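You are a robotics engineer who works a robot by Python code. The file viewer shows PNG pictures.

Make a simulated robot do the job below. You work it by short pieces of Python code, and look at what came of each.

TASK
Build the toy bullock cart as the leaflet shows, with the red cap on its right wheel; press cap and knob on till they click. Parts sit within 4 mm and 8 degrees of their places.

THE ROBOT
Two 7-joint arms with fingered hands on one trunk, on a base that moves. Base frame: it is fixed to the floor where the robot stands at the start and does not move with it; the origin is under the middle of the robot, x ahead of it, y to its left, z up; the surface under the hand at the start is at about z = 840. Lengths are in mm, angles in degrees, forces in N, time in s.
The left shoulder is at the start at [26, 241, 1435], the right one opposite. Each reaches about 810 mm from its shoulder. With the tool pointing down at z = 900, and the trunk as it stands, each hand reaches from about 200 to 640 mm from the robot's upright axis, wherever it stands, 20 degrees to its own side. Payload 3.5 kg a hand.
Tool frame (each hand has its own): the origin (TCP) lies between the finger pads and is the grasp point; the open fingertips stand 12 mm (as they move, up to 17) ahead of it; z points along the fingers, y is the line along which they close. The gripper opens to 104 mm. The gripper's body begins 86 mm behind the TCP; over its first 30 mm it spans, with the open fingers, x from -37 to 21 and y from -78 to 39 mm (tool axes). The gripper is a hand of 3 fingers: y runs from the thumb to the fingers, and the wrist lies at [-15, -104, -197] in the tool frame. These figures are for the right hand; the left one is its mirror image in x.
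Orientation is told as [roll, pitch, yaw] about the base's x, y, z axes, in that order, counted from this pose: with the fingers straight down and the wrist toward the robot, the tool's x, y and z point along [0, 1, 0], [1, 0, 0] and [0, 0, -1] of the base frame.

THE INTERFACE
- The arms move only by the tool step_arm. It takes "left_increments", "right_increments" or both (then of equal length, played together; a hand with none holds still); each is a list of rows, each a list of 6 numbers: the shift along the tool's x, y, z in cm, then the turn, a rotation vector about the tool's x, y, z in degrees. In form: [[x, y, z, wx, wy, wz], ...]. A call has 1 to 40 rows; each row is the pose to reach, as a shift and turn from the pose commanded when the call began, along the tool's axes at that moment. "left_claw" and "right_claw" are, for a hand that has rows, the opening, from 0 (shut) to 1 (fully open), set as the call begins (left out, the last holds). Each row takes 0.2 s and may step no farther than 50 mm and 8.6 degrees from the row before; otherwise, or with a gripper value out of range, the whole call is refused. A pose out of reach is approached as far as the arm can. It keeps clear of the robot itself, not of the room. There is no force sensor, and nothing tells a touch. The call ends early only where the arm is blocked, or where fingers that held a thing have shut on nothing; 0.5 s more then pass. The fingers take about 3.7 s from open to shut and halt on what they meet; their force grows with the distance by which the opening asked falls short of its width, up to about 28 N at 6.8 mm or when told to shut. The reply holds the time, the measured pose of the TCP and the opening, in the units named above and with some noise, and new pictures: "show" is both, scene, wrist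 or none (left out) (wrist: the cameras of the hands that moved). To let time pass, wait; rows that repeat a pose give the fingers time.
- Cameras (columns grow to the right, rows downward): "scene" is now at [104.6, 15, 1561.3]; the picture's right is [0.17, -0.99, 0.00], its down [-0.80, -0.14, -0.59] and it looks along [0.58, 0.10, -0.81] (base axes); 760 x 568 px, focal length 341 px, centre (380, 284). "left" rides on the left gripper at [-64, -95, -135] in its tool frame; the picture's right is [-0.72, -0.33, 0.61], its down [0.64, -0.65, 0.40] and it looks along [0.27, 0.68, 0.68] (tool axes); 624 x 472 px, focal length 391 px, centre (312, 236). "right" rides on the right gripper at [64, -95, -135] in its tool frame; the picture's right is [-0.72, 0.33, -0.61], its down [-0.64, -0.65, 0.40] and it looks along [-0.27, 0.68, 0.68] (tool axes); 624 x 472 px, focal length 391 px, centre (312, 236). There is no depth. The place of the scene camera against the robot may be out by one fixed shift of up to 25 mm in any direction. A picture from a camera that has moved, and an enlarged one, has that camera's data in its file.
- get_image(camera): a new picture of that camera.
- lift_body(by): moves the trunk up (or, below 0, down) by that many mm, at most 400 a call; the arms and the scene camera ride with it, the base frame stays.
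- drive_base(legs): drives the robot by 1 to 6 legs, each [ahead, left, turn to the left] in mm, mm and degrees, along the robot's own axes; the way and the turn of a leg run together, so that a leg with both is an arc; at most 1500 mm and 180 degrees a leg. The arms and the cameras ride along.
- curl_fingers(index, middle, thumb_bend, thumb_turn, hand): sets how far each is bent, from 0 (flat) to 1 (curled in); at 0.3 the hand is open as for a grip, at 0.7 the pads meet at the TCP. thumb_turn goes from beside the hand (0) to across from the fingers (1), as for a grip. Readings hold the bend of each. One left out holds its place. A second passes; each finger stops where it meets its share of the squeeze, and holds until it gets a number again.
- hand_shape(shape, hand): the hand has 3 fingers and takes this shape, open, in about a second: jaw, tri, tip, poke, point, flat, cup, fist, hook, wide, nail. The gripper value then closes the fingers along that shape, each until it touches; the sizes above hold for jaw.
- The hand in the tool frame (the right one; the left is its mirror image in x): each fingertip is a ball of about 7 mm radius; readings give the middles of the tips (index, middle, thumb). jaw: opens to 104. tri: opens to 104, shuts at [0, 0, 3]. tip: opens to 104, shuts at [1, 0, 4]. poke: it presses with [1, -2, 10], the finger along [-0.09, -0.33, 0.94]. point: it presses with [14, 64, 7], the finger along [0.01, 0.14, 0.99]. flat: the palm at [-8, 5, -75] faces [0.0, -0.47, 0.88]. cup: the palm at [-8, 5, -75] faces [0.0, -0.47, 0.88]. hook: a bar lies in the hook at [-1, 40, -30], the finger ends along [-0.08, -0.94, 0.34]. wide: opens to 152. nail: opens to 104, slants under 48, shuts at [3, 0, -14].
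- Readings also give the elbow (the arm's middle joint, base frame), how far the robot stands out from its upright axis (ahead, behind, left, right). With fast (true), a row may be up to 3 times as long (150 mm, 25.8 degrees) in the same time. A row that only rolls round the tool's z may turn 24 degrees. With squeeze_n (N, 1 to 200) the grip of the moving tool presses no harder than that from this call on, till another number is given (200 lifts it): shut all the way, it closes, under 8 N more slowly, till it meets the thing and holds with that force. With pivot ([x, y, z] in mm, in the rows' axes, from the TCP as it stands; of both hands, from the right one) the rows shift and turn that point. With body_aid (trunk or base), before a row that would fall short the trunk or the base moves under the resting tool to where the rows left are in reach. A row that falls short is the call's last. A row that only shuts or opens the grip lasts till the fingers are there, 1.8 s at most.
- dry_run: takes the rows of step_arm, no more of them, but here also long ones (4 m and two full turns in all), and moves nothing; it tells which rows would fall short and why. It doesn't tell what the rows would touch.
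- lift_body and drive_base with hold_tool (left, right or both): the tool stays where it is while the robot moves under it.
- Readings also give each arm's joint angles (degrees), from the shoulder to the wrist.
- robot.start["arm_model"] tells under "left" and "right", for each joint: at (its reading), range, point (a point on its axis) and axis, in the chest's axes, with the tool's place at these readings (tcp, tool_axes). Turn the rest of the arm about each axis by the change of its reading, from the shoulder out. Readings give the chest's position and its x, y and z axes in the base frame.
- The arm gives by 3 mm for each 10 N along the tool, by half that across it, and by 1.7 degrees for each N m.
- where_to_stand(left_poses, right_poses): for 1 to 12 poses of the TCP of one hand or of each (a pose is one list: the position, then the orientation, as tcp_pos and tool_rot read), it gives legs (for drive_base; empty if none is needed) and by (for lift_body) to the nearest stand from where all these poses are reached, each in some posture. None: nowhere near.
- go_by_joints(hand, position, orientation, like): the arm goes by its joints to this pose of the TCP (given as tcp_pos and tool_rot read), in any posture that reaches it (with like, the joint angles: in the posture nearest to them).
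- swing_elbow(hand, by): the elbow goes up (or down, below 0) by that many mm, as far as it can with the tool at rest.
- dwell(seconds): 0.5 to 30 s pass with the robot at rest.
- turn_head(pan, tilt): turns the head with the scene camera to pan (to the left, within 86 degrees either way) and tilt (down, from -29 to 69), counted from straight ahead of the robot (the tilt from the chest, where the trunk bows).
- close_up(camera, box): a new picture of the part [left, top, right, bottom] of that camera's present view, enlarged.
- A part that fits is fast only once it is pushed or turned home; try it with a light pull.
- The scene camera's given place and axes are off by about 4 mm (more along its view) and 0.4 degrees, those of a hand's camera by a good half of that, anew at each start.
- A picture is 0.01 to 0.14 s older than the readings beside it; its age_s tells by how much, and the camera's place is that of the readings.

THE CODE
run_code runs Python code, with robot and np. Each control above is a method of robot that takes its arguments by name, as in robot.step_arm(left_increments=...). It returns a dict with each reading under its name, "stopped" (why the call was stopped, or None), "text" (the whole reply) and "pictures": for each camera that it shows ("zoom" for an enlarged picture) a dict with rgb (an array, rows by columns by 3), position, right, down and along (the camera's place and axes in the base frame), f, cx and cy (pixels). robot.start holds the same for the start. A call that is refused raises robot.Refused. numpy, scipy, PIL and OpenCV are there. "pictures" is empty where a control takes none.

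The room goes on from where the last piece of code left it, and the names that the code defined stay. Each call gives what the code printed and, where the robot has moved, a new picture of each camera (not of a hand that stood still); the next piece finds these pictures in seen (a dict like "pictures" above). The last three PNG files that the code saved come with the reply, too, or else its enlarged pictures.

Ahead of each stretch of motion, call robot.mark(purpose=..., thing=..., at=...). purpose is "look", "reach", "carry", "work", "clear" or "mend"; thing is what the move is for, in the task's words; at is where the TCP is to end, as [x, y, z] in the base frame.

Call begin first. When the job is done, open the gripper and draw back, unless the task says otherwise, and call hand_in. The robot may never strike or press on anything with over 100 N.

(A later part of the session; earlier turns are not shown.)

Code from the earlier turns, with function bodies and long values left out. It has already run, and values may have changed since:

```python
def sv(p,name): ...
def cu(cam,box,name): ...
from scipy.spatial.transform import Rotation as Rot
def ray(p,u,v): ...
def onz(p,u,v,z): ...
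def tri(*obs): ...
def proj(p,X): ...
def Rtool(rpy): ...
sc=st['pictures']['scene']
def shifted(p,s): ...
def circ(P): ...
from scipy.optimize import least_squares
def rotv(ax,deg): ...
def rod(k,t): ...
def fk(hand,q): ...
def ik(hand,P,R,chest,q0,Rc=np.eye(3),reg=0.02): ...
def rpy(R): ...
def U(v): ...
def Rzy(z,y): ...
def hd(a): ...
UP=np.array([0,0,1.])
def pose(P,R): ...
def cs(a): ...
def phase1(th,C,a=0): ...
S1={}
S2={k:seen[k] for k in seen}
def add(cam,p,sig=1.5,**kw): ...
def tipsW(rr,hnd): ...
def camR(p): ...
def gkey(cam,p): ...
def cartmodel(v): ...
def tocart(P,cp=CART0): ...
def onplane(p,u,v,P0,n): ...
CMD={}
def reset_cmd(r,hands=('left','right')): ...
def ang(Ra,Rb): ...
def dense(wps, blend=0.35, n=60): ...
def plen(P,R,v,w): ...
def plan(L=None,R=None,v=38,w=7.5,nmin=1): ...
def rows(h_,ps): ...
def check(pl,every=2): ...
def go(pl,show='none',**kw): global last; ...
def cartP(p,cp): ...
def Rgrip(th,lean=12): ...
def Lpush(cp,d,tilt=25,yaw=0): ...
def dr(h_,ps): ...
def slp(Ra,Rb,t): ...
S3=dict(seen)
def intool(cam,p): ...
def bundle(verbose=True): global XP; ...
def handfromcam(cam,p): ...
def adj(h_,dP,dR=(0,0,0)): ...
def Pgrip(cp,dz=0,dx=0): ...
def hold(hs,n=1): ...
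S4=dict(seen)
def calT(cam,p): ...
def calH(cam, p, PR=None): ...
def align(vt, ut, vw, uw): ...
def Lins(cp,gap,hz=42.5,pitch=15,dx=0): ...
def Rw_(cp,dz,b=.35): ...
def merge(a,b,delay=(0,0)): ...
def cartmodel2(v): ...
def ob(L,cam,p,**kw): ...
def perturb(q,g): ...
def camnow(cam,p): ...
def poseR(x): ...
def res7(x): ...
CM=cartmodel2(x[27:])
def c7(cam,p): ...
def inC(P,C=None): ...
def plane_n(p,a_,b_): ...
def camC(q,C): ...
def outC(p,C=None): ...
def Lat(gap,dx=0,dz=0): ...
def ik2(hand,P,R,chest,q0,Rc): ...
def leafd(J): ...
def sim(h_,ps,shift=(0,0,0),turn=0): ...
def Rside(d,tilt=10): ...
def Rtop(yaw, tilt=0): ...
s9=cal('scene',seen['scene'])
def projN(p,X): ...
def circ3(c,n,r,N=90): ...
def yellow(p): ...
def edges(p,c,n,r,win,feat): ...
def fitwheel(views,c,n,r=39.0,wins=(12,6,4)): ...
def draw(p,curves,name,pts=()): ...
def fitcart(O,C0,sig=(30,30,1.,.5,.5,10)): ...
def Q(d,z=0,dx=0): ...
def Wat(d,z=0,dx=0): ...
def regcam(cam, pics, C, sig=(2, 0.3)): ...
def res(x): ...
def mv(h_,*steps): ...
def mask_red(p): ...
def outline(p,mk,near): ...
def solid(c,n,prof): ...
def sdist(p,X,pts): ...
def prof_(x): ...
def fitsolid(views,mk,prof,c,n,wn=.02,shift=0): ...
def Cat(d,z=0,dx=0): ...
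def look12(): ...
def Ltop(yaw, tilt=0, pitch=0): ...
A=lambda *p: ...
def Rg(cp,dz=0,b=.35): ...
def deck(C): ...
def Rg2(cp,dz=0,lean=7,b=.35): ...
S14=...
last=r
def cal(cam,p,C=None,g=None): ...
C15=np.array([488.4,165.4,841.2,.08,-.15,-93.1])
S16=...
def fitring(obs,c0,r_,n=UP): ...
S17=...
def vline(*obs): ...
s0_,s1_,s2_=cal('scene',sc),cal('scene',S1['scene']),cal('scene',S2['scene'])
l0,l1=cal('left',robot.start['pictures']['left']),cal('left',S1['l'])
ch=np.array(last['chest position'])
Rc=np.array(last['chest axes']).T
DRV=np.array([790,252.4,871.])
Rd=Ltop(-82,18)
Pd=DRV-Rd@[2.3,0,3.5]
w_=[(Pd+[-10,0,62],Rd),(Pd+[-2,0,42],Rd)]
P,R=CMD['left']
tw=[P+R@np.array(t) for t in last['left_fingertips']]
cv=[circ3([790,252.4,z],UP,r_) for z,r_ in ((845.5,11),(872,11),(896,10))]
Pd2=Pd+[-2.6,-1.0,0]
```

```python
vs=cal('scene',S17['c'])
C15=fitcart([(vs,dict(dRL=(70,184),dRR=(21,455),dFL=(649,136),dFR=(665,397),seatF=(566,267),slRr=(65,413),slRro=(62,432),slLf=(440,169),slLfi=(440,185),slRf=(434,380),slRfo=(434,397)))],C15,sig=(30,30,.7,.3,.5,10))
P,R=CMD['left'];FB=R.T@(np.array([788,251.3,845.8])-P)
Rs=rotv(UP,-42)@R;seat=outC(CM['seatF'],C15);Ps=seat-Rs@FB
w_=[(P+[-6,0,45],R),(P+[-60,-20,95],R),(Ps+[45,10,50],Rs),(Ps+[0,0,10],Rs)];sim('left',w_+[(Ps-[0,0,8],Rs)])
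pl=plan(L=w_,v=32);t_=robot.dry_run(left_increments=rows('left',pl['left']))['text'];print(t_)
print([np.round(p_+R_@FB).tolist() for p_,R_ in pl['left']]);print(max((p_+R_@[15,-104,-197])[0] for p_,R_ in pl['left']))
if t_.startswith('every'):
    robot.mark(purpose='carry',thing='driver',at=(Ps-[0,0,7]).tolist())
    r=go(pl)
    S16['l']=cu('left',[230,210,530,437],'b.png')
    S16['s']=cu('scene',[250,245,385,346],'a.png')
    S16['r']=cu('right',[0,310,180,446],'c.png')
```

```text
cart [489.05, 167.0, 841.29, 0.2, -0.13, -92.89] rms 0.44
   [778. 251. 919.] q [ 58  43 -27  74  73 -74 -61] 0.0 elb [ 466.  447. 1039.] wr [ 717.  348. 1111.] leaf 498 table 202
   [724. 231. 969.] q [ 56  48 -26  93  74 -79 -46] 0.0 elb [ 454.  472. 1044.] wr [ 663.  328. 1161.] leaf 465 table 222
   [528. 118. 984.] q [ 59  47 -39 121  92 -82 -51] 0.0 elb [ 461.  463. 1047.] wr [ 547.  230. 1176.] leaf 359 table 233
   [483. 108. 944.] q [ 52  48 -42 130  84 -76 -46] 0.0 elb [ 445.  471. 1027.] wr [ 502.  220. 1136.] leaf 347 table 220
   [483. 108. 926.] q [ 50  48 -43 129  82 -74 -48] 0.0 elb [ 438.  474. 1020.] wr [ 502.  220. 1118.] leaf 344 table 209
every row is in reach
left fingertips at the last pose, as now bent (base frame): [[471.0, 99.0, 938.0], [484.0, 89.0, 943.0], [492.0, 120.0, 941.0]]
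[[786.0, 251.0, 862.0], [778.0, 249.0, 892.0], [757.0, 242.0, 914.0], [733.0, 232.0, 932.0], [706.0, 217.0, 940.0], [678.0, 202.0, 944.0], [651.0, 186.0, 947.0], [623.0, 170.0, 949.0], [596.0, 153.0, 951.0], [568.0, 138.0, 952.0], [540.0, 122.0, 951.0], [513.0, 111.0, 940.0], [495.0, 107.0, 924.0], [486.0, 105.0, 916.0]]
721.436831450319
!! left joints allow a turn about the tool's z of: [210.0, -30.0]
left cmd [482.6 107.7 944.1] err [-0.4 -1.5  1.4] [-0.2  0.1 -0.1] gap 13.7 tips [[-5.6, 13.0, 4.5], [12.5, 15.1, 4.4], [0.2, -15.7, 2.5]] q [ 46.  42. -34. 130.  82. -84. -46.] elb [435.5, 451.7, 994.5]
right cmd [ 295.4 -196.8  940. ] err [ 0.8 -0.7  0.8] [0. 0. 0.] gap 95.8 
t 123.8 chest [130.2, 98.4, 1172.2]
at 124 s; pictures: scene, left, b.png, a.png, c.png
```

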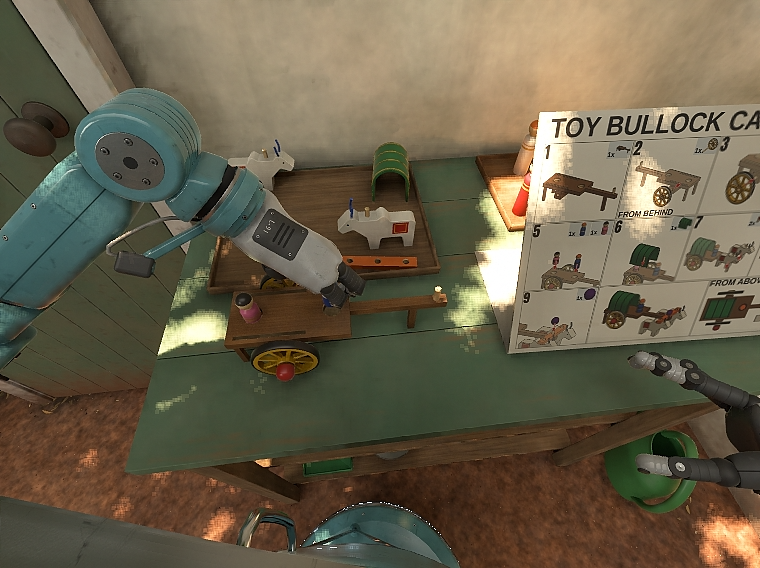

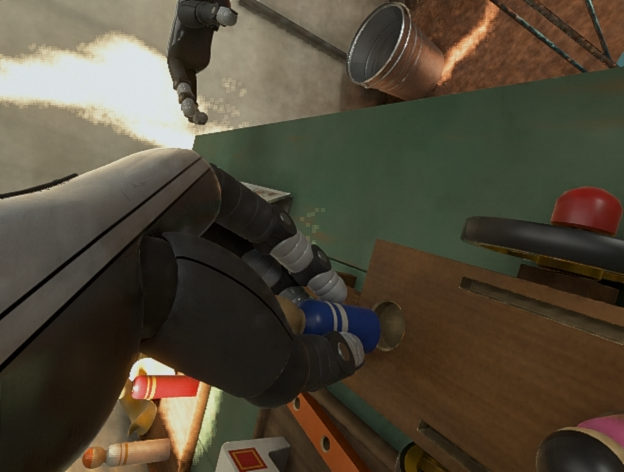

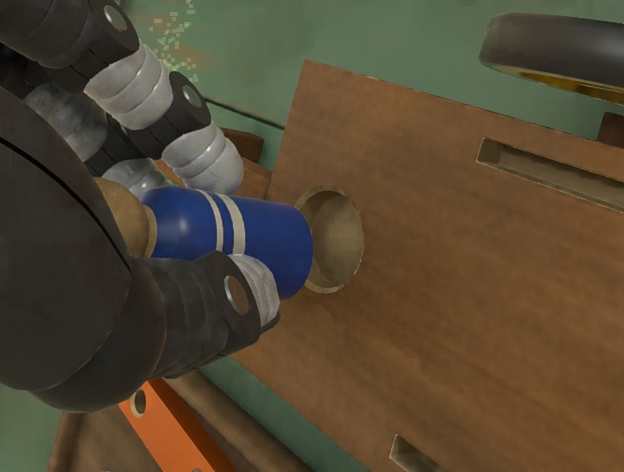

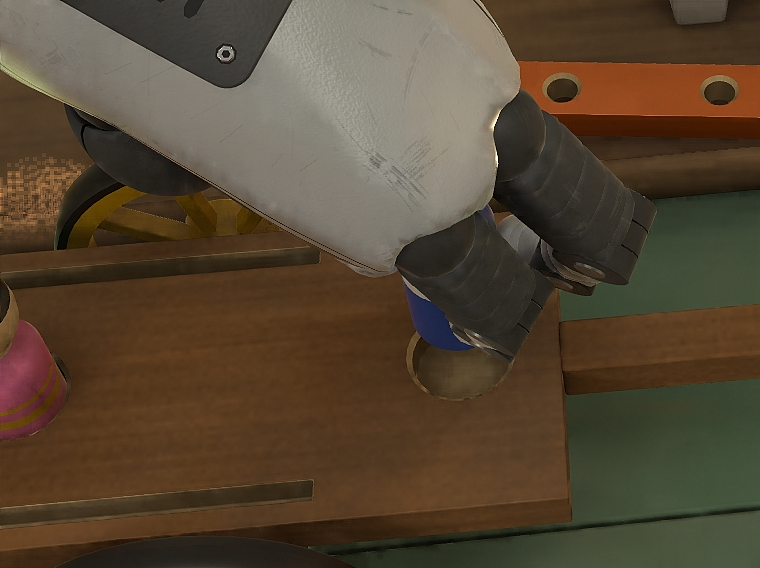

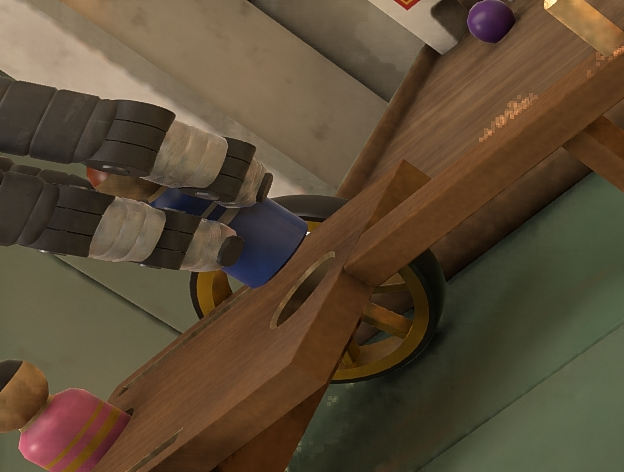

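```python
gS=regcam('scene',[(S16['s'],dict(slRf=(314,479),slRfo=(314,499),slLf=(320,246),slLfi=(320,263),dFR=(570,498),seatF=(461,355)))],C15,(3,.2))
gL=regcam('left',[(S16['l'],dict(slRfo=(482,137),slRf=(476,161),dFR=(305,60),seatF=(327,239),slLfi=(395,433),slLf=(390,457)))],C15,(3,.3))
gR=regcam('right',[(S16['r'],dict(seatF=(303,290),dFL=(404,159),dFR=(289,362),dRL=(119,383)))],C15,(3,.3))
vs,vl,vr=perturb(cal('scene',S16['s']),gS),perturb(calH('left',S16['l']),gL),perturb(calH('right',S16['r']),gR)
P,R=CMD['left']
b_,e_=fitring([(vs,[(416,330),(430,345),(450,350),(470,349)]),(vl,[(297,209),(311,232),(312,255),(303,286),(287,298)]),(vr,[(254,287),(307,223),(287,260)])],P+R@FB,10.7)
print('base-seat',b_-seat,e_)
draw(vr,[circ3(b_+z*UP,UP,10.9) for z in (0,15,30)],'c.png',[b_+50.5*UP]);draw(vl,[circ3(b_+z*UP,UP,10.9) for z in (0,15,30)],'b.png')
```

```text
reg scene [-0.18, 0.29, 0.1, 0.01, 0.02, 0.01] res [0.2, 0.2, -0.4, 0.9, 0.6, -0.3, 0.1, 0.1, -0.5, -0.3, 0.0, -0.6]
reg left [2.3, 0.21, 0.95, -0.06, -0.15, -0.13] res [0.5, 0.0, -0.6, 0.4, -0.2, -0.0, -2.2, -0.2, 1.9, 0.2, 0.1, -0.3]
reg right [1.08, -3.97, 0.26, -0.06, -0.41, -0.04] res [0.0, -0.7, -0.1, 0.1, 0.8, -0.2, -0.8, 0.8]
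base-seat [ 4.1 -1.7 11.8] [0.44, 0.47, 0.02, 0.01, 0.13, 0.01, -0.37, -0.04, 0.04, -0.27, 0.34, 0.27]
at 124 s; pictures: c.png, b.png
```

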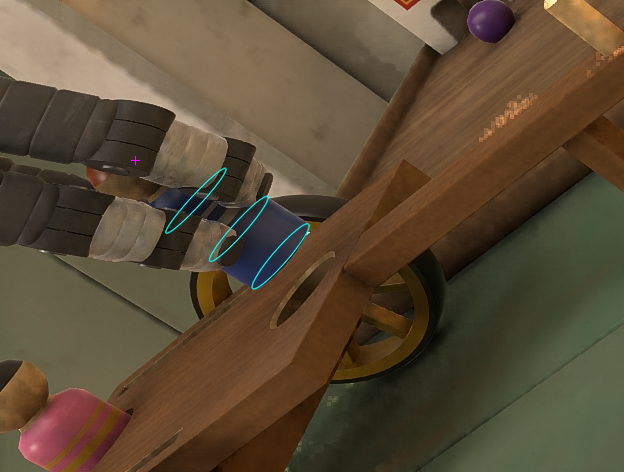

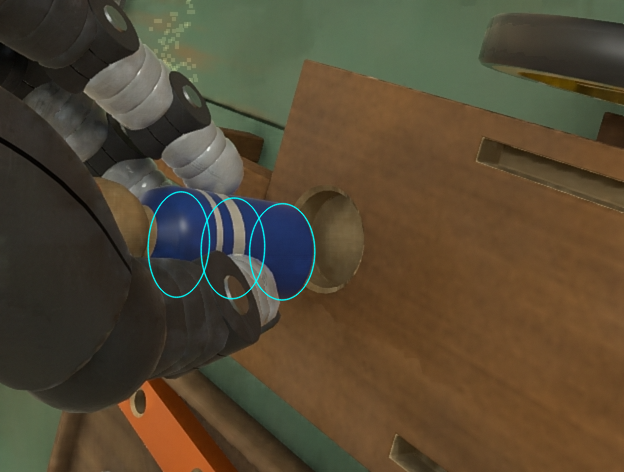

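```python
adj('left',[1,-.7,1])
P,R=CMD['left'];FB=R.T@(b_-P);nb=U([-2.6,1.4,50]);R2=Rot.from_rotvec(np.cross(nb,UP)).as_matrix()@R
tg=lambda dz:(seat+dz*UP-R2@FB,R2)
r=go({'left':[((P+tg(7)[0])/2,slp(R,R2,.5)),tg(6),tg(2.5),tg(-.5),tg(-3.5),tg(-6.3)]})
S16['r']=cu('right',[0,310,180,446],'c.png')
S16['l']=cu('left',[230,210,530,437],'b.png')
S18={'can':cu('scene',[340,130,446,210],'a.png')}
```

```text
!! left joints allow a turn about the tool's z of: [220.0, -40.0]
left cmd [480.9 107.9 927.4] err [-2.   0.8 -1.2] [ 0.   0.2 -0. ] gap 12.8 tips [[-5.6, 13.0, 4.5], [10.9, 13.9, 3.6], [0.2, -15.7, 2.5]] q [ 45.  42. -36. 127.  82. -84. -47.] elb [434.8, 453.6, 992.5]
right cmd [ 295.4 -196.8  940. ] err [ 0.6 -0.7  0.8] [0. 0. 0.] gap 95.8 
t 125.6 chest [130.0, 98.5, 1172.3]
at 126 s; pictures: scene, left, c.png, b.png, a.png
```

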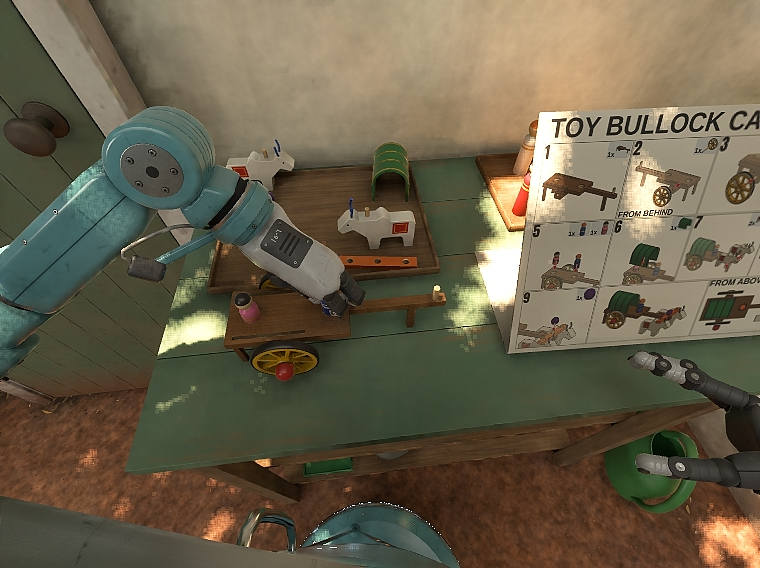

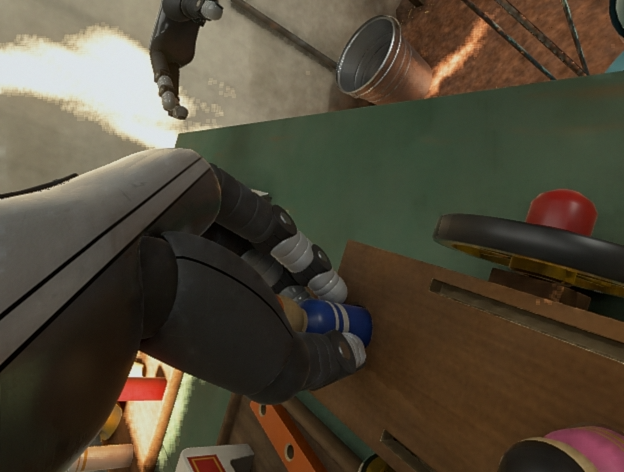

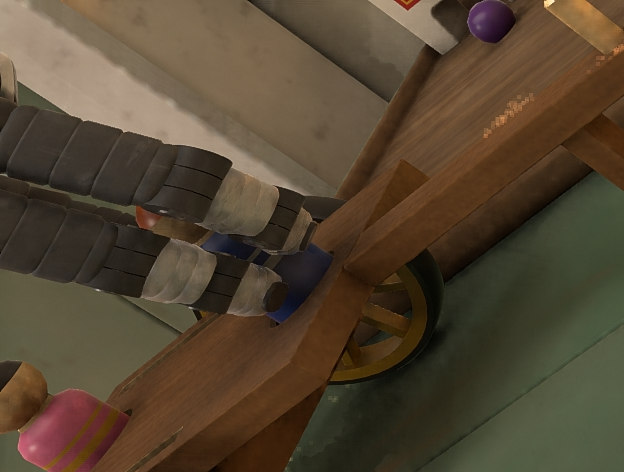

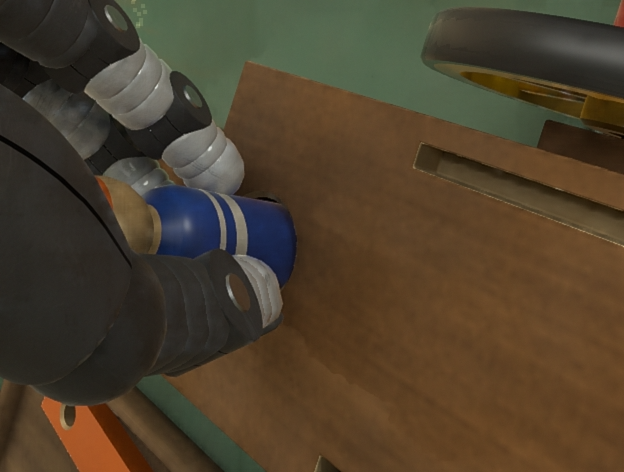

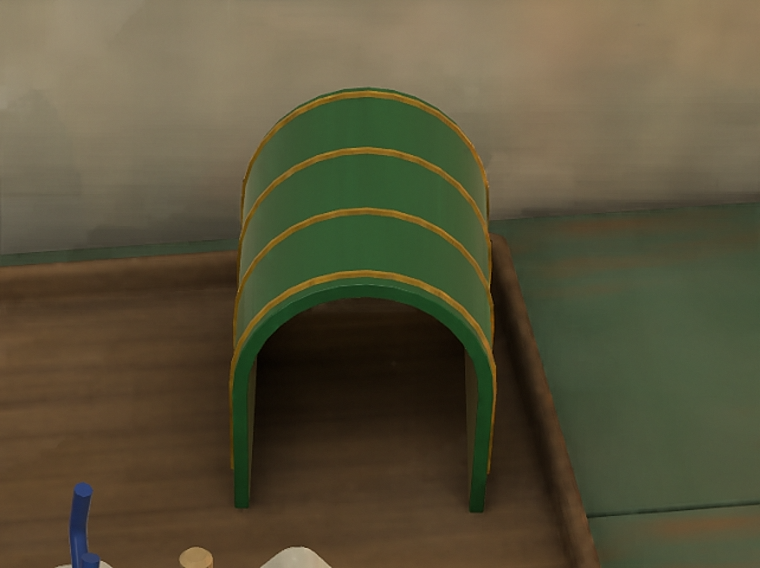

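```python
vc=perturb(cal('scene',S18['can']),gS)
def canm(x): 
    w,t,L,H=x;return dict(nLo=[-L/2,w,0],nLi=[-L/2,w-t,0],nRi=[-L/2,-w+t,0],nRo=[-L/2,-w,0],nT=[-L/2,0,H],fT=[L/2,0,H],fLo=[L/2,w,0],fRo=[L/2,-w,0],fLi=[L/2,w-t,0],fRi=[L/2,-w+t,0])
Oc=[(vc,dict(nLo=(235,507),nLi=(249,507),nRi=(470,512),nRo=(484,512),nT=(362,284),fT=(367,86))),(cal('left',S3['l1']),dict(nLo=(282,402),fLo=(213,211))),(cal('scene',S2['tray2']),dict(nLo=(368,378),nRo=(551,420))),(S14['lc'],dict(nLo=(293,390),nRo=(296,263))),(cal('left',S4['l']),dict(nLo=(266,325),nRo=(366,353)))]
s_=least_squares(lambda x:np.concatenate([proj(q,rotv(UP,x[3])@canm(x[4:])[n]+x[:3])-uv for q,d in Oc for n,uv in d.items()]+[[(x[2]-845.3)*3]]),[793,-30,845,-11,34,3.6,88,72],loss='soft_l1',f_scale=2)
print(s_.x,s_.fun.round(0));CANX=s_.x.copy()
cy=CANX[3];Gc=np.array([CANX[0],CANX[1],845.3+33]);Rcn=Ltop(cy-90,32);Pcn=Gc-Rcn@[1,0,4]
Rpl=rotv(UP,C15[5]-cy)@Rcn;Gp=outC([-16,0,65-7+33],C15);Ppl=Gp-Rpl@[1,0,4]
P,R=CMD['left']
sim('left',[(P+[0,0,55],R),(Pcn+[-50,10,95],Rcn),(Pcn+[0,0,50],Rcn),(Pcn,Rcn),(Pcn+[-10,0,110],Rcn),(Ppl+[0,0,70],Rpl),(Ppl,Rpl)])
print(robot.dry_run(left_increments=rows('left',[(P+[0,0,55],R),(Pcn+[-50,10,95],Rcn),(Pcn+[0,0,50],Rcn),(Pcn,Rcn),(Pcn+[-10,0,110],Rcn),(Ppl+[0,0,70],Rpl),(Ppl,Rpl)]))['text'])
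```

```text
[792.5 -26.6 846.7  -9.9  34.    3.9  87.3  71.9] [ -0.   2.   0.   2.   0.   0.   1.   1.   5.  -1.   0.   1.   1.  -1.
   0.  -1.  -3.  -3.  -4.  -4.  -7.   0. -10.   1.  -4.   5.  -2.   5.
   4.]
   [481. 108. 982.] q [ 60  47 -42 128  92 -81 -41] 0.0 elb [ 464.  459. 1047.] wr [ 511.  215. 1176.] leaf 342 table 195
   [740. -16. 976.] q [ 75  20 -51  75  63 -64 -52] 0.0 elb [ 509.  317. 1067.] wr [ 667.  103. 1151.] leaf 245 table 213
   [790. -26. 931.] q [ 77  12 -50  51  68 -56 -69] 0.0 elb [ 507.  274. 1073.] wr [ 717.   93. 1106.] leaf 247 table 228
   [790. -26. 881.] q [ 73  11 -51  46  70 -51 -74] 0.0 elb [ 499.  268. 1055.] wr [ 717.   93. 1056.] leaf 261 table 204
   [780. -26. 991.] q [ 81  15 -51  58  68 -62 -62] 0.0 elb [ 515.  284. 1096.] wr [ 707.   93. 1166.] leaf 255 table 216
   [ 490.  186. 1005.] q [  77   60  -60  110  130  -94 -121] 0.0 elb [ 458.  506. 1118.] wr [ 599.  272. 1180.] leaf 291 table 226
   [490. 186. 935.] q [  84   62  -83  109  129  -83 -134] 0.0 elb [ 455.  512. 1130.] wr [ 599.  273. 1110.] leaf 406 table 271
every row is in reach
left fingertips at the last pose, as now bent (base frame): [[476.0, 191.0, 926.0], [474.0, 176.0, 936.0], [505.0, 185.0, 931.0]]
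at 126 s; pictures: scene
```

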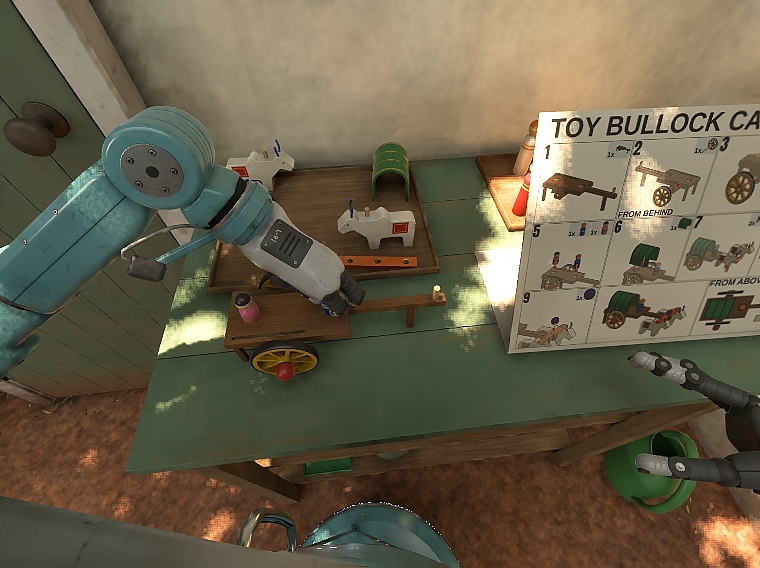

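```python
Gc=np.array([CANX[0]+1,CANX[1]-.5,845.5+37]);Pcn=Gc-Rcn@[1,0,4]
w_=[(P+[0,0,52],R),(P+[70,-15,72],slp(R,Rcn,.3)),(Pcn+[-55,10,90],Rcn),(Pcn+[-3,0,45],Rcn)]
pl=plan(L=w_,v=34);pl['left']=[CMD['left']]*3+pl['left']
robot.mark(purpose='reach',thing='canopy',at=Pcn.tolist())
r=go(pl,left_claw=0.83)
S18['l']=cu('left',[200,160,600,462],'b.png')
S18['s']=cu('scene',[325,110,455,207],'a.png')
S18['c']=cu('scene',[215,245,385,372],'c.png')
P,R=CMD['left'];tw=[P+R@np.array(t) for t in last['left_fingertips']]
CANM={k:np.array(v) for k,v in canm(CANX[4:]).items()}
def cancv(c,Rm): 
    f_=lambda n:Rm@CANM[n]+c;return [np.array([f_(n) for n in ('nLo','fLo','fRo','nRo')]),np.array([f_('nT'),f_('fT')])]
cv=cancv(CANX[:3],rotv(UP,cy))
draw(calH('left',S18['l']),cv,'b.png',tw);draw(cal('scene',S18['s']),cv,'a.png',tw)
```

```text
!! left joints allow a turn about the tool's z of: [20.0, -150.0]
left cmd [787.5 -26.6 930.4] err [-0.   0.2 -1.8] [ 0.2  0.2 -0.2] gap 87.8 tips [[-6.1, 49.9, 3.6], [10.2, 49.9, 3.9], [-0.6, -51.0, 4.1]] q [ 74.  10. -42.  52.  62. -60. -71.] elb [499.5, 267.7, 1058.4]
right cmd [ 295.4 -196.8  940. ] err [ 0.7 -0.7  0.9] [0. 0. 0.] gap 95.8 
t 130.9 chest [130.1, 98.5, 1172.2]
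at 131 s; pictures: scene, left, c.png, b.png, a.png
```

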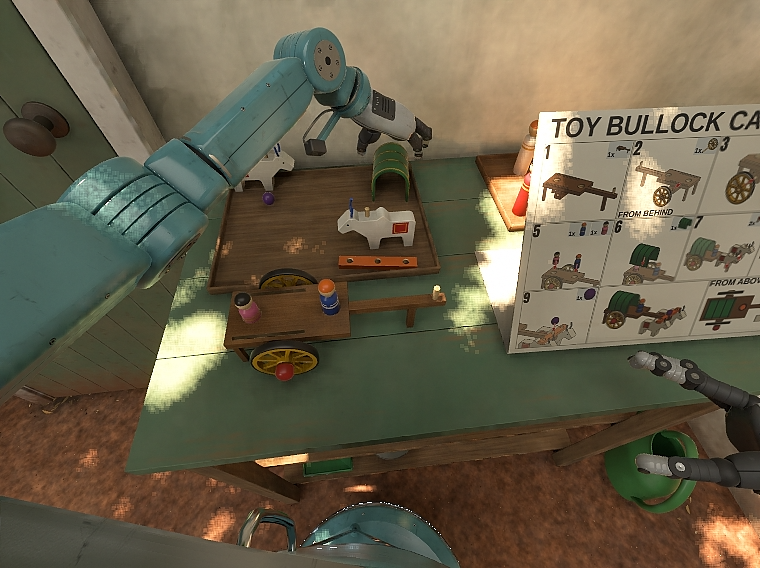

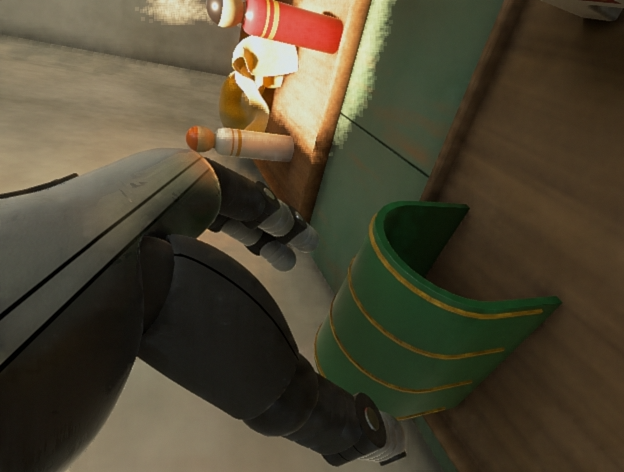

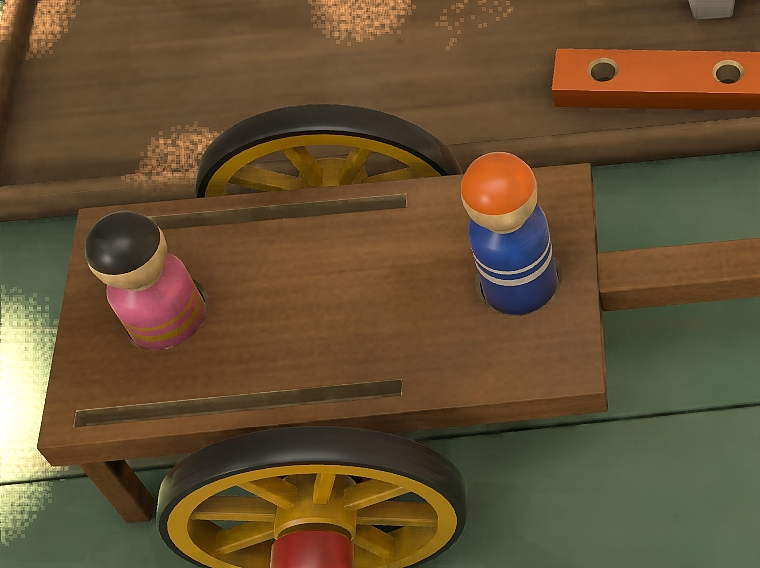

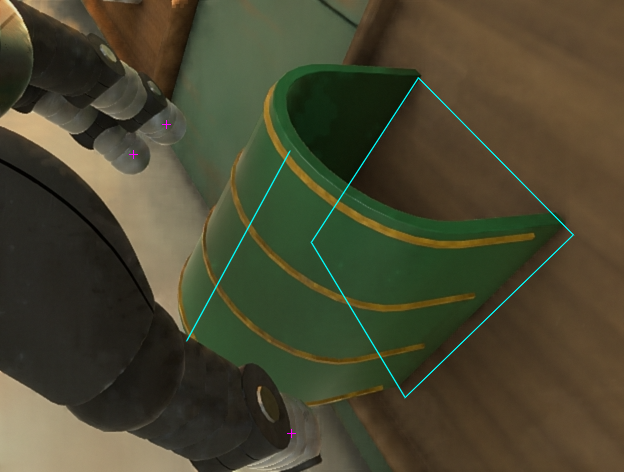

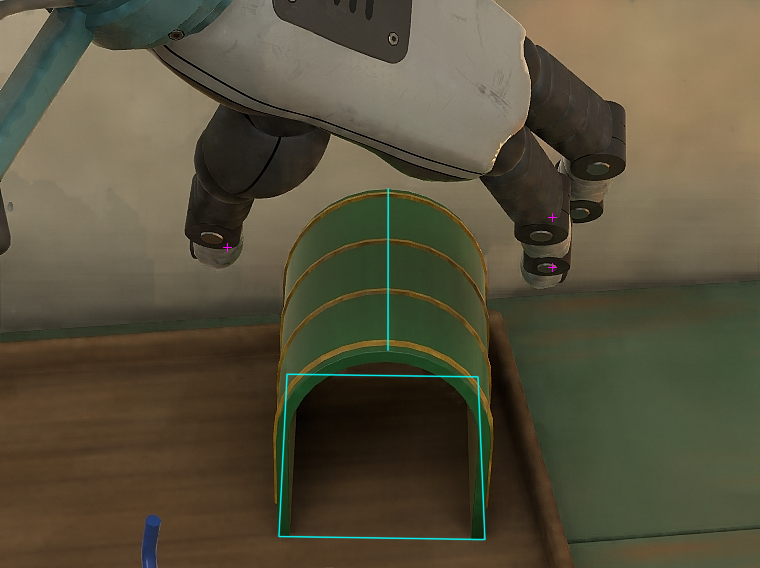

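```python
Pc2=Pcn+[.5,-3.3,1.0]
r=go(plan(L=[(Pc2+[0,0,25],Rcn),(Pc2,Rcn)],v=16))
r=go(hold(['left']),left_claw=0,squeeze_n=7)
S18['l']=cu('left',[200,110,600,412],'b.png')
S18['s']=cu('scene',[325,110,455,207],'a.png')
```

```text
!! left joints allow a turn about the tool's z of: [10.0, -140.0]
left cmd [791.  -29.9 886.4] err [-0.9  2.2 -1.9] [ 0.2  0.2 -0.1] gap 87.8 tips [[-6.1, 49.9, 3.6], [10.2, 49.9, 3.9], [-0.6, -51.0, 4.1]] q [ 72.   8. -42.  46.  62. -55. -76.] elb [492.2, 260.1, 1051.2]
right cmd [ 295.4 -196.8  940. ] err [ 0.7 -0.8  0.8] [0. 0. 0.] gap 95.8 
t 132.3 chest [130.2, 98.4, 1172.2]
!! left joints allow a turn about the tool's z of: [10.0, -140.0]
left cmd [791.  -29.9 886.4] err [-0.9  2.  -1.4] [ 0.1  0.2 -0.1] gap 64.6 tips [[-6.0, 38.6, 3.6], [10.8, 36.9, 4.3], [0.6, -40.7, 3.0]] q [ 72.   8. -42.  46.  62. -55. -76.] elb [492.2, 260.1, 1051.2]
right cmd [ 295.4 -196.8  940. ] err [ 0.7 -0.8  0.8] [0. 0. 0.] gap 95.8 
t 134.4 chest [130.2, 98.4, 1172.2]
at 134 s; pictures: scene, left, b.png, a.png
```

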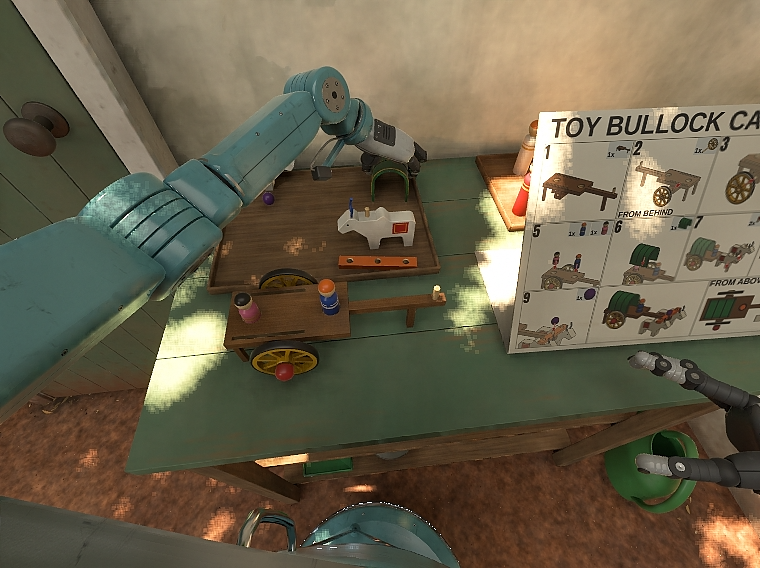

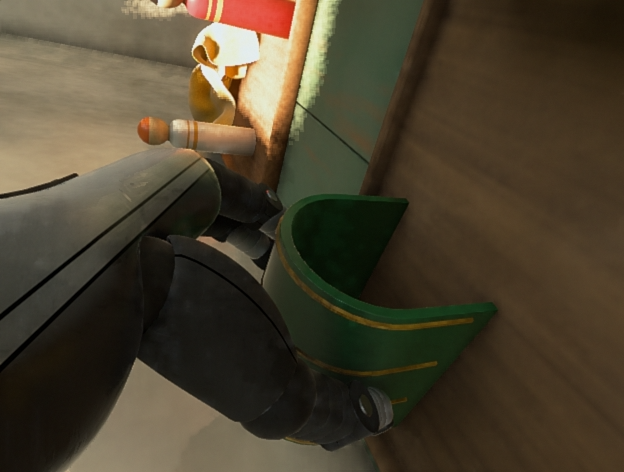

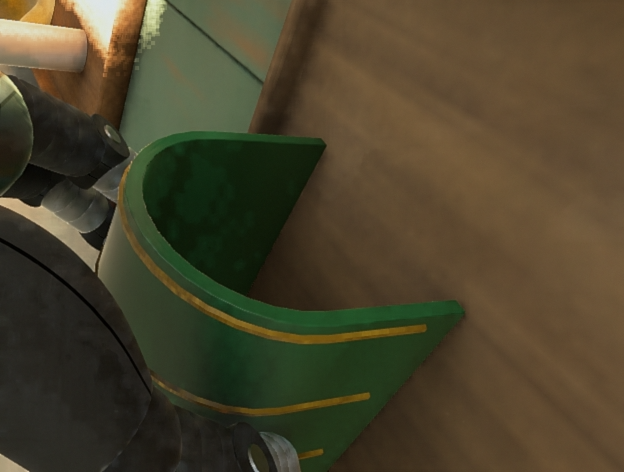

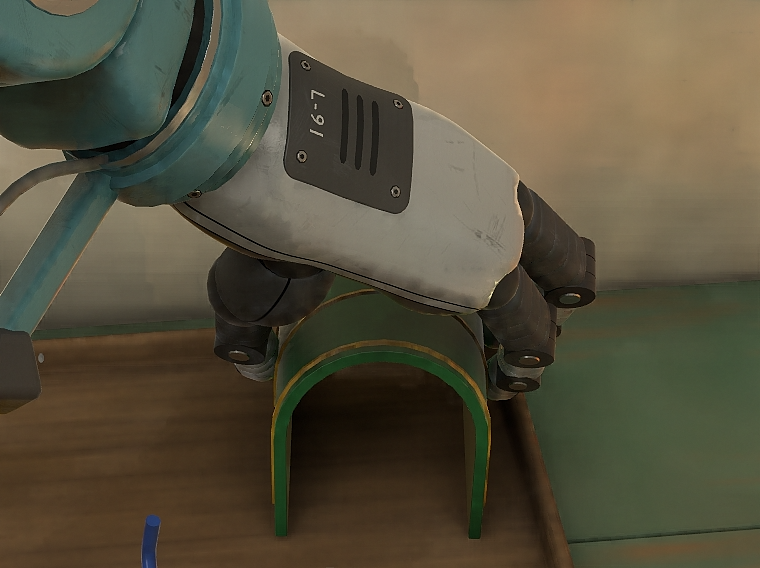

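```python
vs=cal('scene',S18['c'])
C15=fitcart([(vs,dict(dRL=(78,209),dRR=(37,447),dFL=(591,163),dFR=(606,393),slRr=(76,411),slRro=(74,427),slLf=(406,194),slLfi=(406,208),slRf=(402,380),slRfo=(402,395)))],C15,sig=(30,30,.7,.3,.5,10))
adj('left',[-.6,2.2,-1.3],[.15,.15,-.1])
P,R=CMD['left'];KC=R.T@(CANX[:3]+[0,.3,-.7]-P);KR=R.T@rotv(UP,cy)   # canopy bottom centre and axes in the tool frame
def Kat(dz,dx=0,dy=0):
    Rr=poseR(C15)@KR.T;return (outC([-15.95+dx,dy,64.9+dz],C15)-Rr@KC,Rr)
Pk,Rk=Kat(0)
w_=[(P+[-4,0,65],R),(P+[-45,25,122],slp(R,Rk,.1)),(Pk+[70,0,66],slp(R,Rk,.9)),(Pk+[0,0,62],Rk,.25),Kat(10)];sim('left',w_)
pl=plan(L=w_,v=32);t_=robot.dry_run(left_increments=rows('left',pl['left']))['text'];print(t_)
print([np.round(p_+R_@KC).tolist() for p_,R_ in pl['left']])
if t_.startswith('every'):
    robot.mark(purpose='carry',thing='canopy',at=Kat(-7)[0].tolist())
    r=go(pl)
    S19={}
    S19['l']=cu('left',[260,110,624,385],'b.png')
    S19['s']=cu('scene',[200,245,370,372],'a.png')
    S19['r']=cu('right',[0,320,200,471],'c.png')
```

```text
cart [489.69, 168.2, 841.28, 0.22, -0.06, -92.48] rms 0.6
   [786. -28. 950.] q [ 77  12 -46  53  64 -60 -68] 0.0 elb [ 507.  271. 1074.] wr [ 715.   91. 1126.] leaf 256 table 207
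   [ 745.   -3. 1007.] q [ 77  20 -44  70  71 -71 -67] 0.0 elb [ 513.  313. 1079.] wr [ 691.  125. 1183.] leaf 259 table 235
   [ 558.  186. 1011.] q [  82   57  -64   96  129  -95 -123] 0.0 elb [ 470.  492. 1128.] wr [ 652.  287. 1187.] leaf 311 table 227
   [ 488.  186. 1007.] q [  93   63  -79  111  135  -88 -126] 0.0 elb [ 457.  514. 1156.] wr [ 596.  273. 1183.] leaf 414 table 325
   [488. 186. 955.] q [  89   63  -85  111  131  -83 -132] 0.0 elb [ 455.  515. 1144.] wr [ 596.  273. 1131.] leaf 407 table 292
every row is in reach
left fingertips at the last pose, as now bent (base frame): [[450.0, 189.0, 947.0], [450.0, 175.0, 956.0], [528.0, 181.0, 951.0]]
[[791.0, -26.0, 862.0], [789.0, -26.0, 893.0], [780.0, -21.0, 922.0], [763.0, -11.0, 946.0], [742.0, 6.0, 961.0], [720.0, 26.0, 966.0], [699.0, 47.0, 969.0], [678.0, 68.0, 970.0], [657.0, 88.0, 970.0], [637.0, 109.0, 970.0], [616.0, 130.0, 971.0], [594.0, 150.0, 971.0], [570.0, 169.0, 971.0], [542.0, 183.0, 971.0], [511.0, 184.0, 969.0], [490.0, 184.0, 952.0], [490.0, 184.0, 928.0], [490.0, 184.0, 916.0]]
!! left joints allow a turn about the tool's z of: [80.0, -130.0]
left cmd [488.3 186.1 955.2] err [-1.  -0.9 -1.8] [-0.2 -0.2 -0.1] gap 64.5 tips [[-6.0, 38.6, 3.6], [10.8, 36.9, 4.3], [0.6, -40.7, 3.0]] q [  54.   53.  -39.  111.  117. -101. -119.] elb [441.9, 487.4, 1044.2]
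right cmd [ 295.4 -196.8  940. ] err [ 0.8 -0.8  0.8] [0. 0. 0.] gap 95.8 
t 138.5 chest [130.1, 98.4, 1172.6]
at 139 s; pictures: scene, left, b.png, a.png, c.png
```

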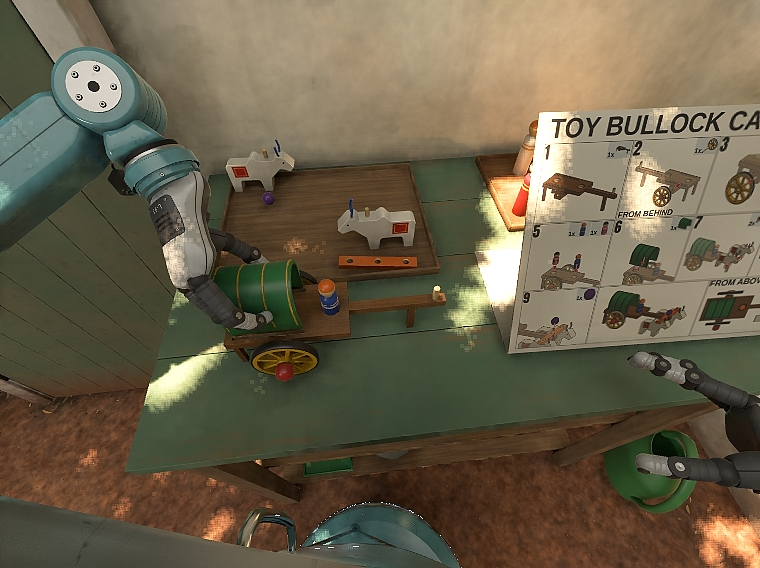

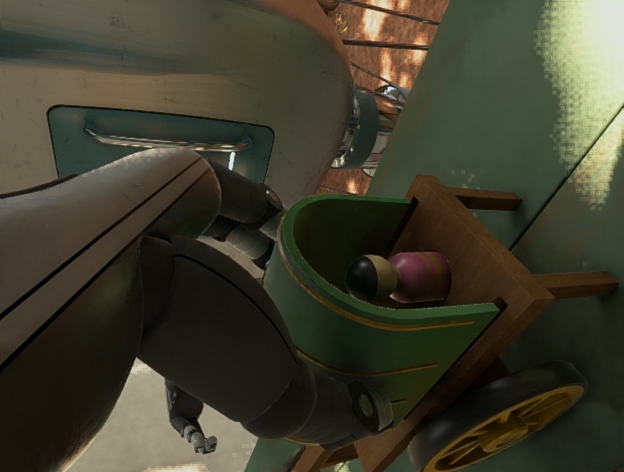

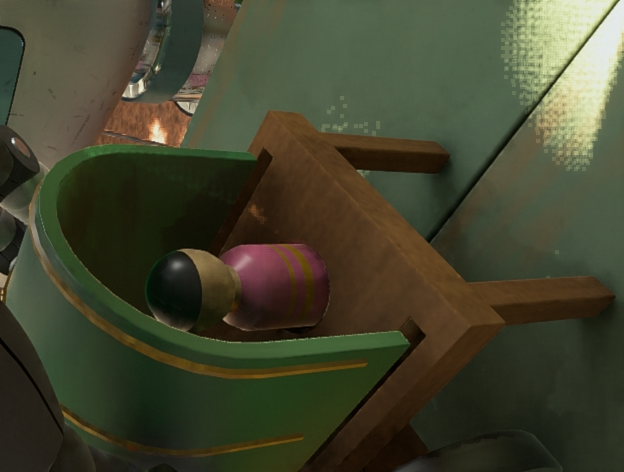

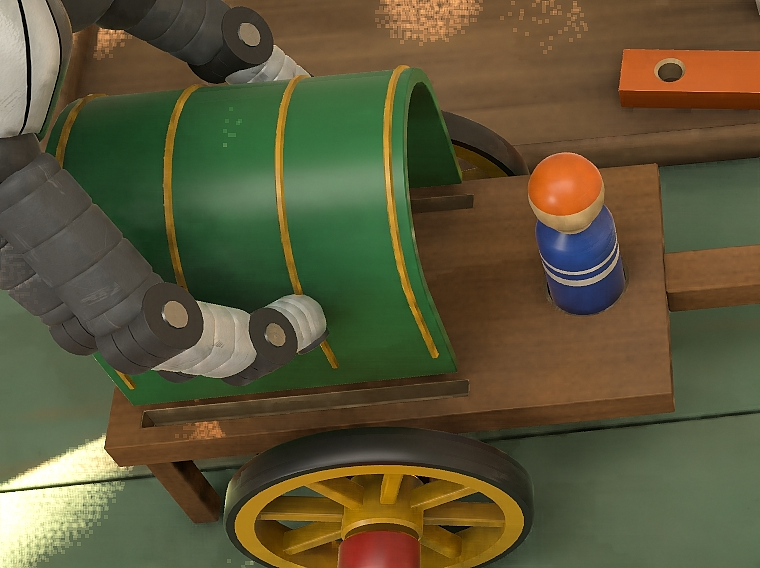

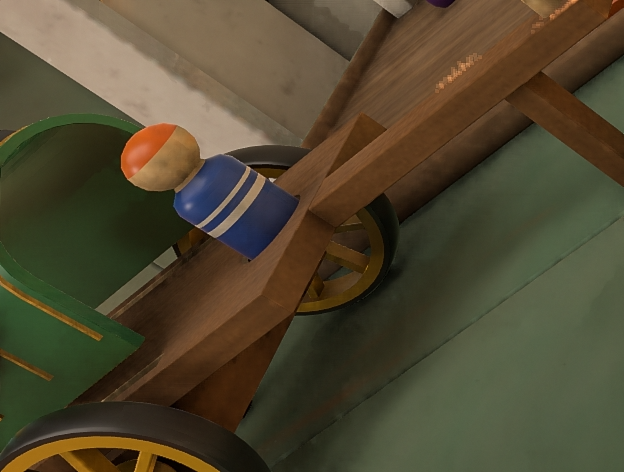

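```python
import inspect
ds=dict(slRr=(143,411),slRro=(141,427),slRf=(469,380),slRfo=(469,395),slLf=(473,194),slLfi=(473,208),dRR=(104,447),dFR=(673,393),dFL=(658,163))
dl=dict(slLr=(425,335),slLri=(411,318),slRro=(264,149),slRr=(272,157),dRL=(472,325),dRR=(268,111))
dr=dict(dFL=(364,112),dFR=(260,294))
gs=regcam('scene',[(S19['s'],ds)],C15,(3,.3));gl=regcam('left',[(S19['l'],dl)],C15,(3,.3));gr=regcam('right',[(S19['r'],dr)],C15,(3,.3))
qs=perturb(camnow('scene',S19['s']),gs);ql=perturb(camnow('left',S19['l']),gl);qr=perturb(camnow('right',S19['r']),gr)
OB=[(qs,dict(nRo=(133,405),fRo=(456,372),fLi=(462,183))),(ql,dict(nLo=(411,344),nLi=(400,331),nRo=(252,153),nRi=(256,160))),(qr,dict(fRo=(137,349),fRi=(146,338)))]
def fitcan(OB,x0):
    def res(x):
        R=poseR(x);return np.r_[np.concatenate([(proj(q,outC(R@CANM[n]+x[:3],C15))-uv)/1.5 for q,d in OB for n,uv in d.items()]),(x-x0)/np.array([5,5,5,3,3,3])]
    s=least_squares(res,np.array(x0,float),loss='soft_l1');print('canopy in cart',np.round(s.x,2).tolist(),'res',np.round(s.fun[:-6]*1.5,1).tolist());return s.x
xk=fitcan(OB,np.array([-15.95,0,74.9,0,0,0]))
def showcan(xk,qq):
    Rm=poseR(C15)@poseR(xk);c=outC(xk[:3],C15)
    sl=[np.array([outC(CM[n],C15) for n in ns]) for ns in (('slLr','slLf','slLfi','slLri'),('slRr','slRf','slRfo','slRro'),('dRL','dFL','dFR','dRR'))]
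    for i,q in enumerate(qq): draw(q,sl,f'k{i}.png',[Rm@CANM[n]+c for n in CANM])
showcan(xk,[qs,ql,qr])
```

```text
reg scene [0.13, -0.12, -0.15, -0.02, -0.03, -0.03] res [-0.1, -0.7, -0.8, 0.2, 0.6, -0.9, 0.2, 0.5, 0.6, -0.2, 0.3, -0.3, 0.3, 1.0, -0.5, -0.2, -0.7, 0.7]
reg left [3.37, -0.51, -1.73, 0.01, 0.09, 0.02] res [2.0, -0.1, 0.1, -1.3, -0.5, -1.6, 0.9, 1.2, -1.8, 1.6, -0.3, 0.0]
reg right [1.78, 0.15, 0.29, 0.11, -0.16, -0.03] res [-1.7, 0.2, 1.1, -0.2]
canopy in cart [-17.28, 2.98, 72.02, 0.48, -0.2, 0.21] res [-0.2, -0.1, 0.7, 0.4, -1.3, 0.5, 0.5, 0.8, -0.7, -0.8, -1.2, -0.1, 1.8, 1.3, 0.8, -0.3, -1.6, 0.1]
at 139 s; pictures: k0.png, k1.png, k2.png
```

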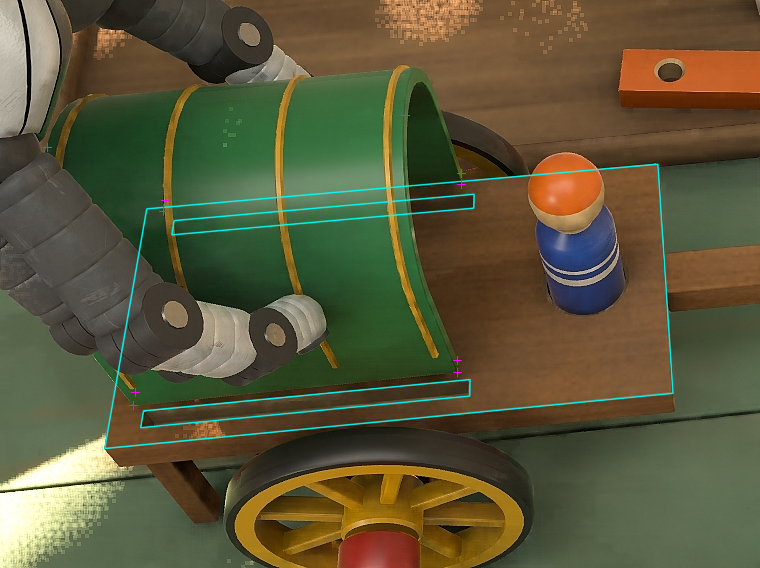

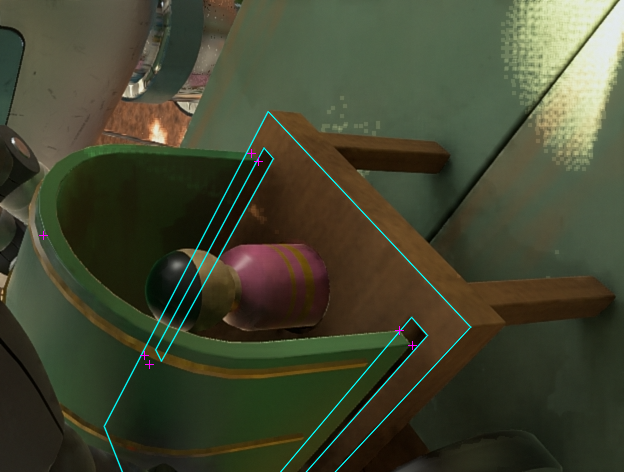

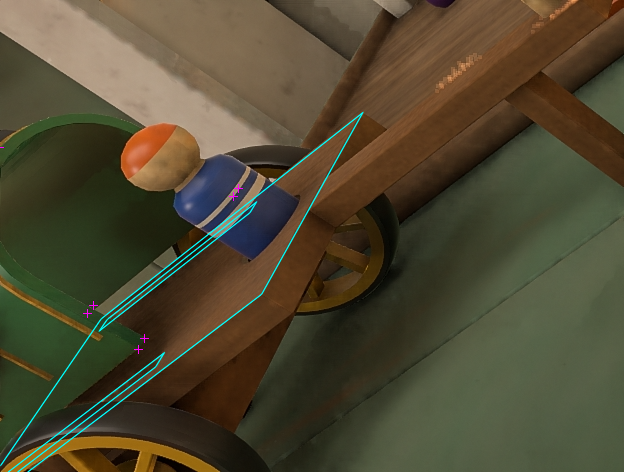

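```python
def corr_can(xk,tgt):
    # rigid correction that takes the canopy from pose xk (cart frame) to tgt with no tilt
    Rc=poseR(C15);c0=outC(xk[:3],C15);c1=outC(tgt,C15)
    dR=Rc@poseR(xk).T@Rc.T;dR=Rot.from_rotvec(0.7*Rot.from_matrix(dR).as_rotvec()).as_matrix()
    P,R=CMD['left'];return (c1+dR@(P-c0),dR@R)
w=corr_can(xk,[-15.95,0,64.9+2.7])
robot.mark(purpose='carry',thing='canopy',at=[float(v) for v in w[0]-np.array([0,0,9.7])])
go(plan(L=[w],nmin=2))
S20={}
S20['s']=robot.close_up(camera='scene',box=S19box['s'])['pictures']['zoom'] if 'S19box' in globals() else None
print([k for k in S19['s'].keys()], S19['s']['f'],S19['s']['cx'],S19['s']['cy'],S19['l']['f'],S19['l']['cx'],S19['l']['cy'],S19['r']['f'],S19['r']['cx'],S19['r']['cy'])
```

```text
!! left joints allow a turn about the tool's z of: [80.0, -130.0]
left cmd [485.5 184.8 950.8] err [ 0.2 -0.4 -1.8] [-0.4 -0.2  0.2] gap 64.5 tips [[-6.0, 38.6, 3.6], [10.8, 36.9, 4.3], [0.6, -40.7, 3.0]] q [  53.   52.  -39.  111.  117. -100. -120.] elb [440.6, 489.5, 1039.3]
right cmd [ 295.4 -196.8  940. ] err [ 0.8 -0.8  0.8] [0. 0. 0.] gap 95.8 
t 139.2 chest [130.1, 98.5, 1172.6]
['position', 'right', 'down', 'along', 'f', 'cx', 'cy', 'age_s', 'rgb'] 1526.0 804.7 174.5 670.4 89.1 216.3 1220.2 973.4 -261.6
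at 139 s; pictures: scene, left
```

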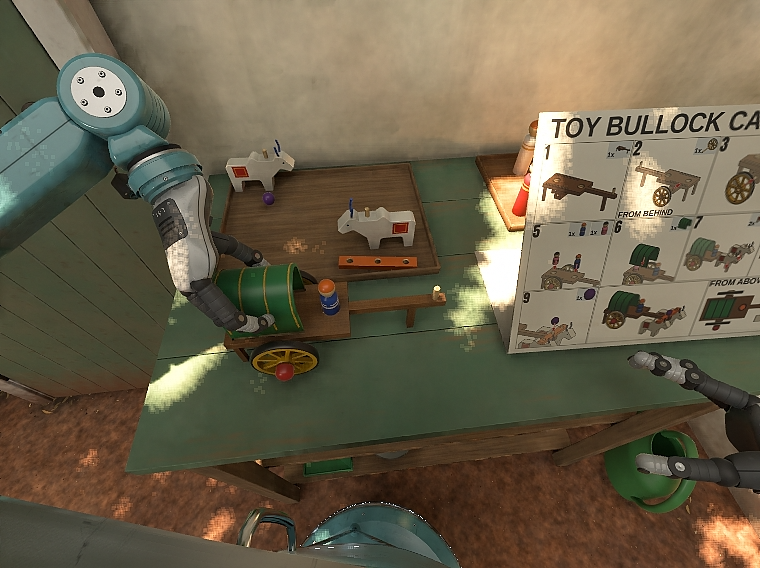

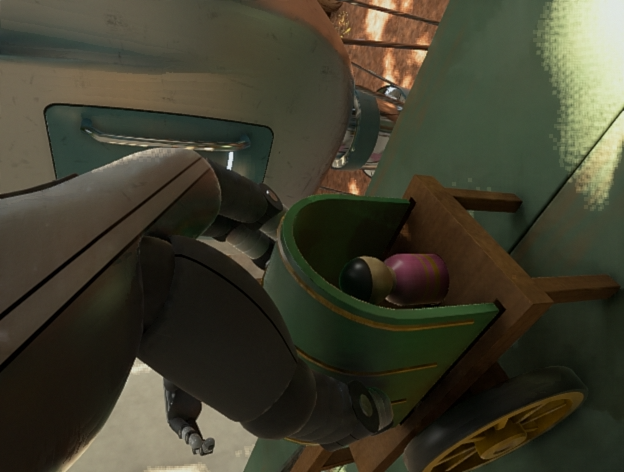

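```python
S20={'s':cu('scene',[200,245,370,372],'a.png'),'l':cu('left',[360,170,580,336],'b.png'),'r':cu('right',[0,380,110,463],'c.png')}
```

```text
at 139 s; pictures: a.png, b.png, c.png
```

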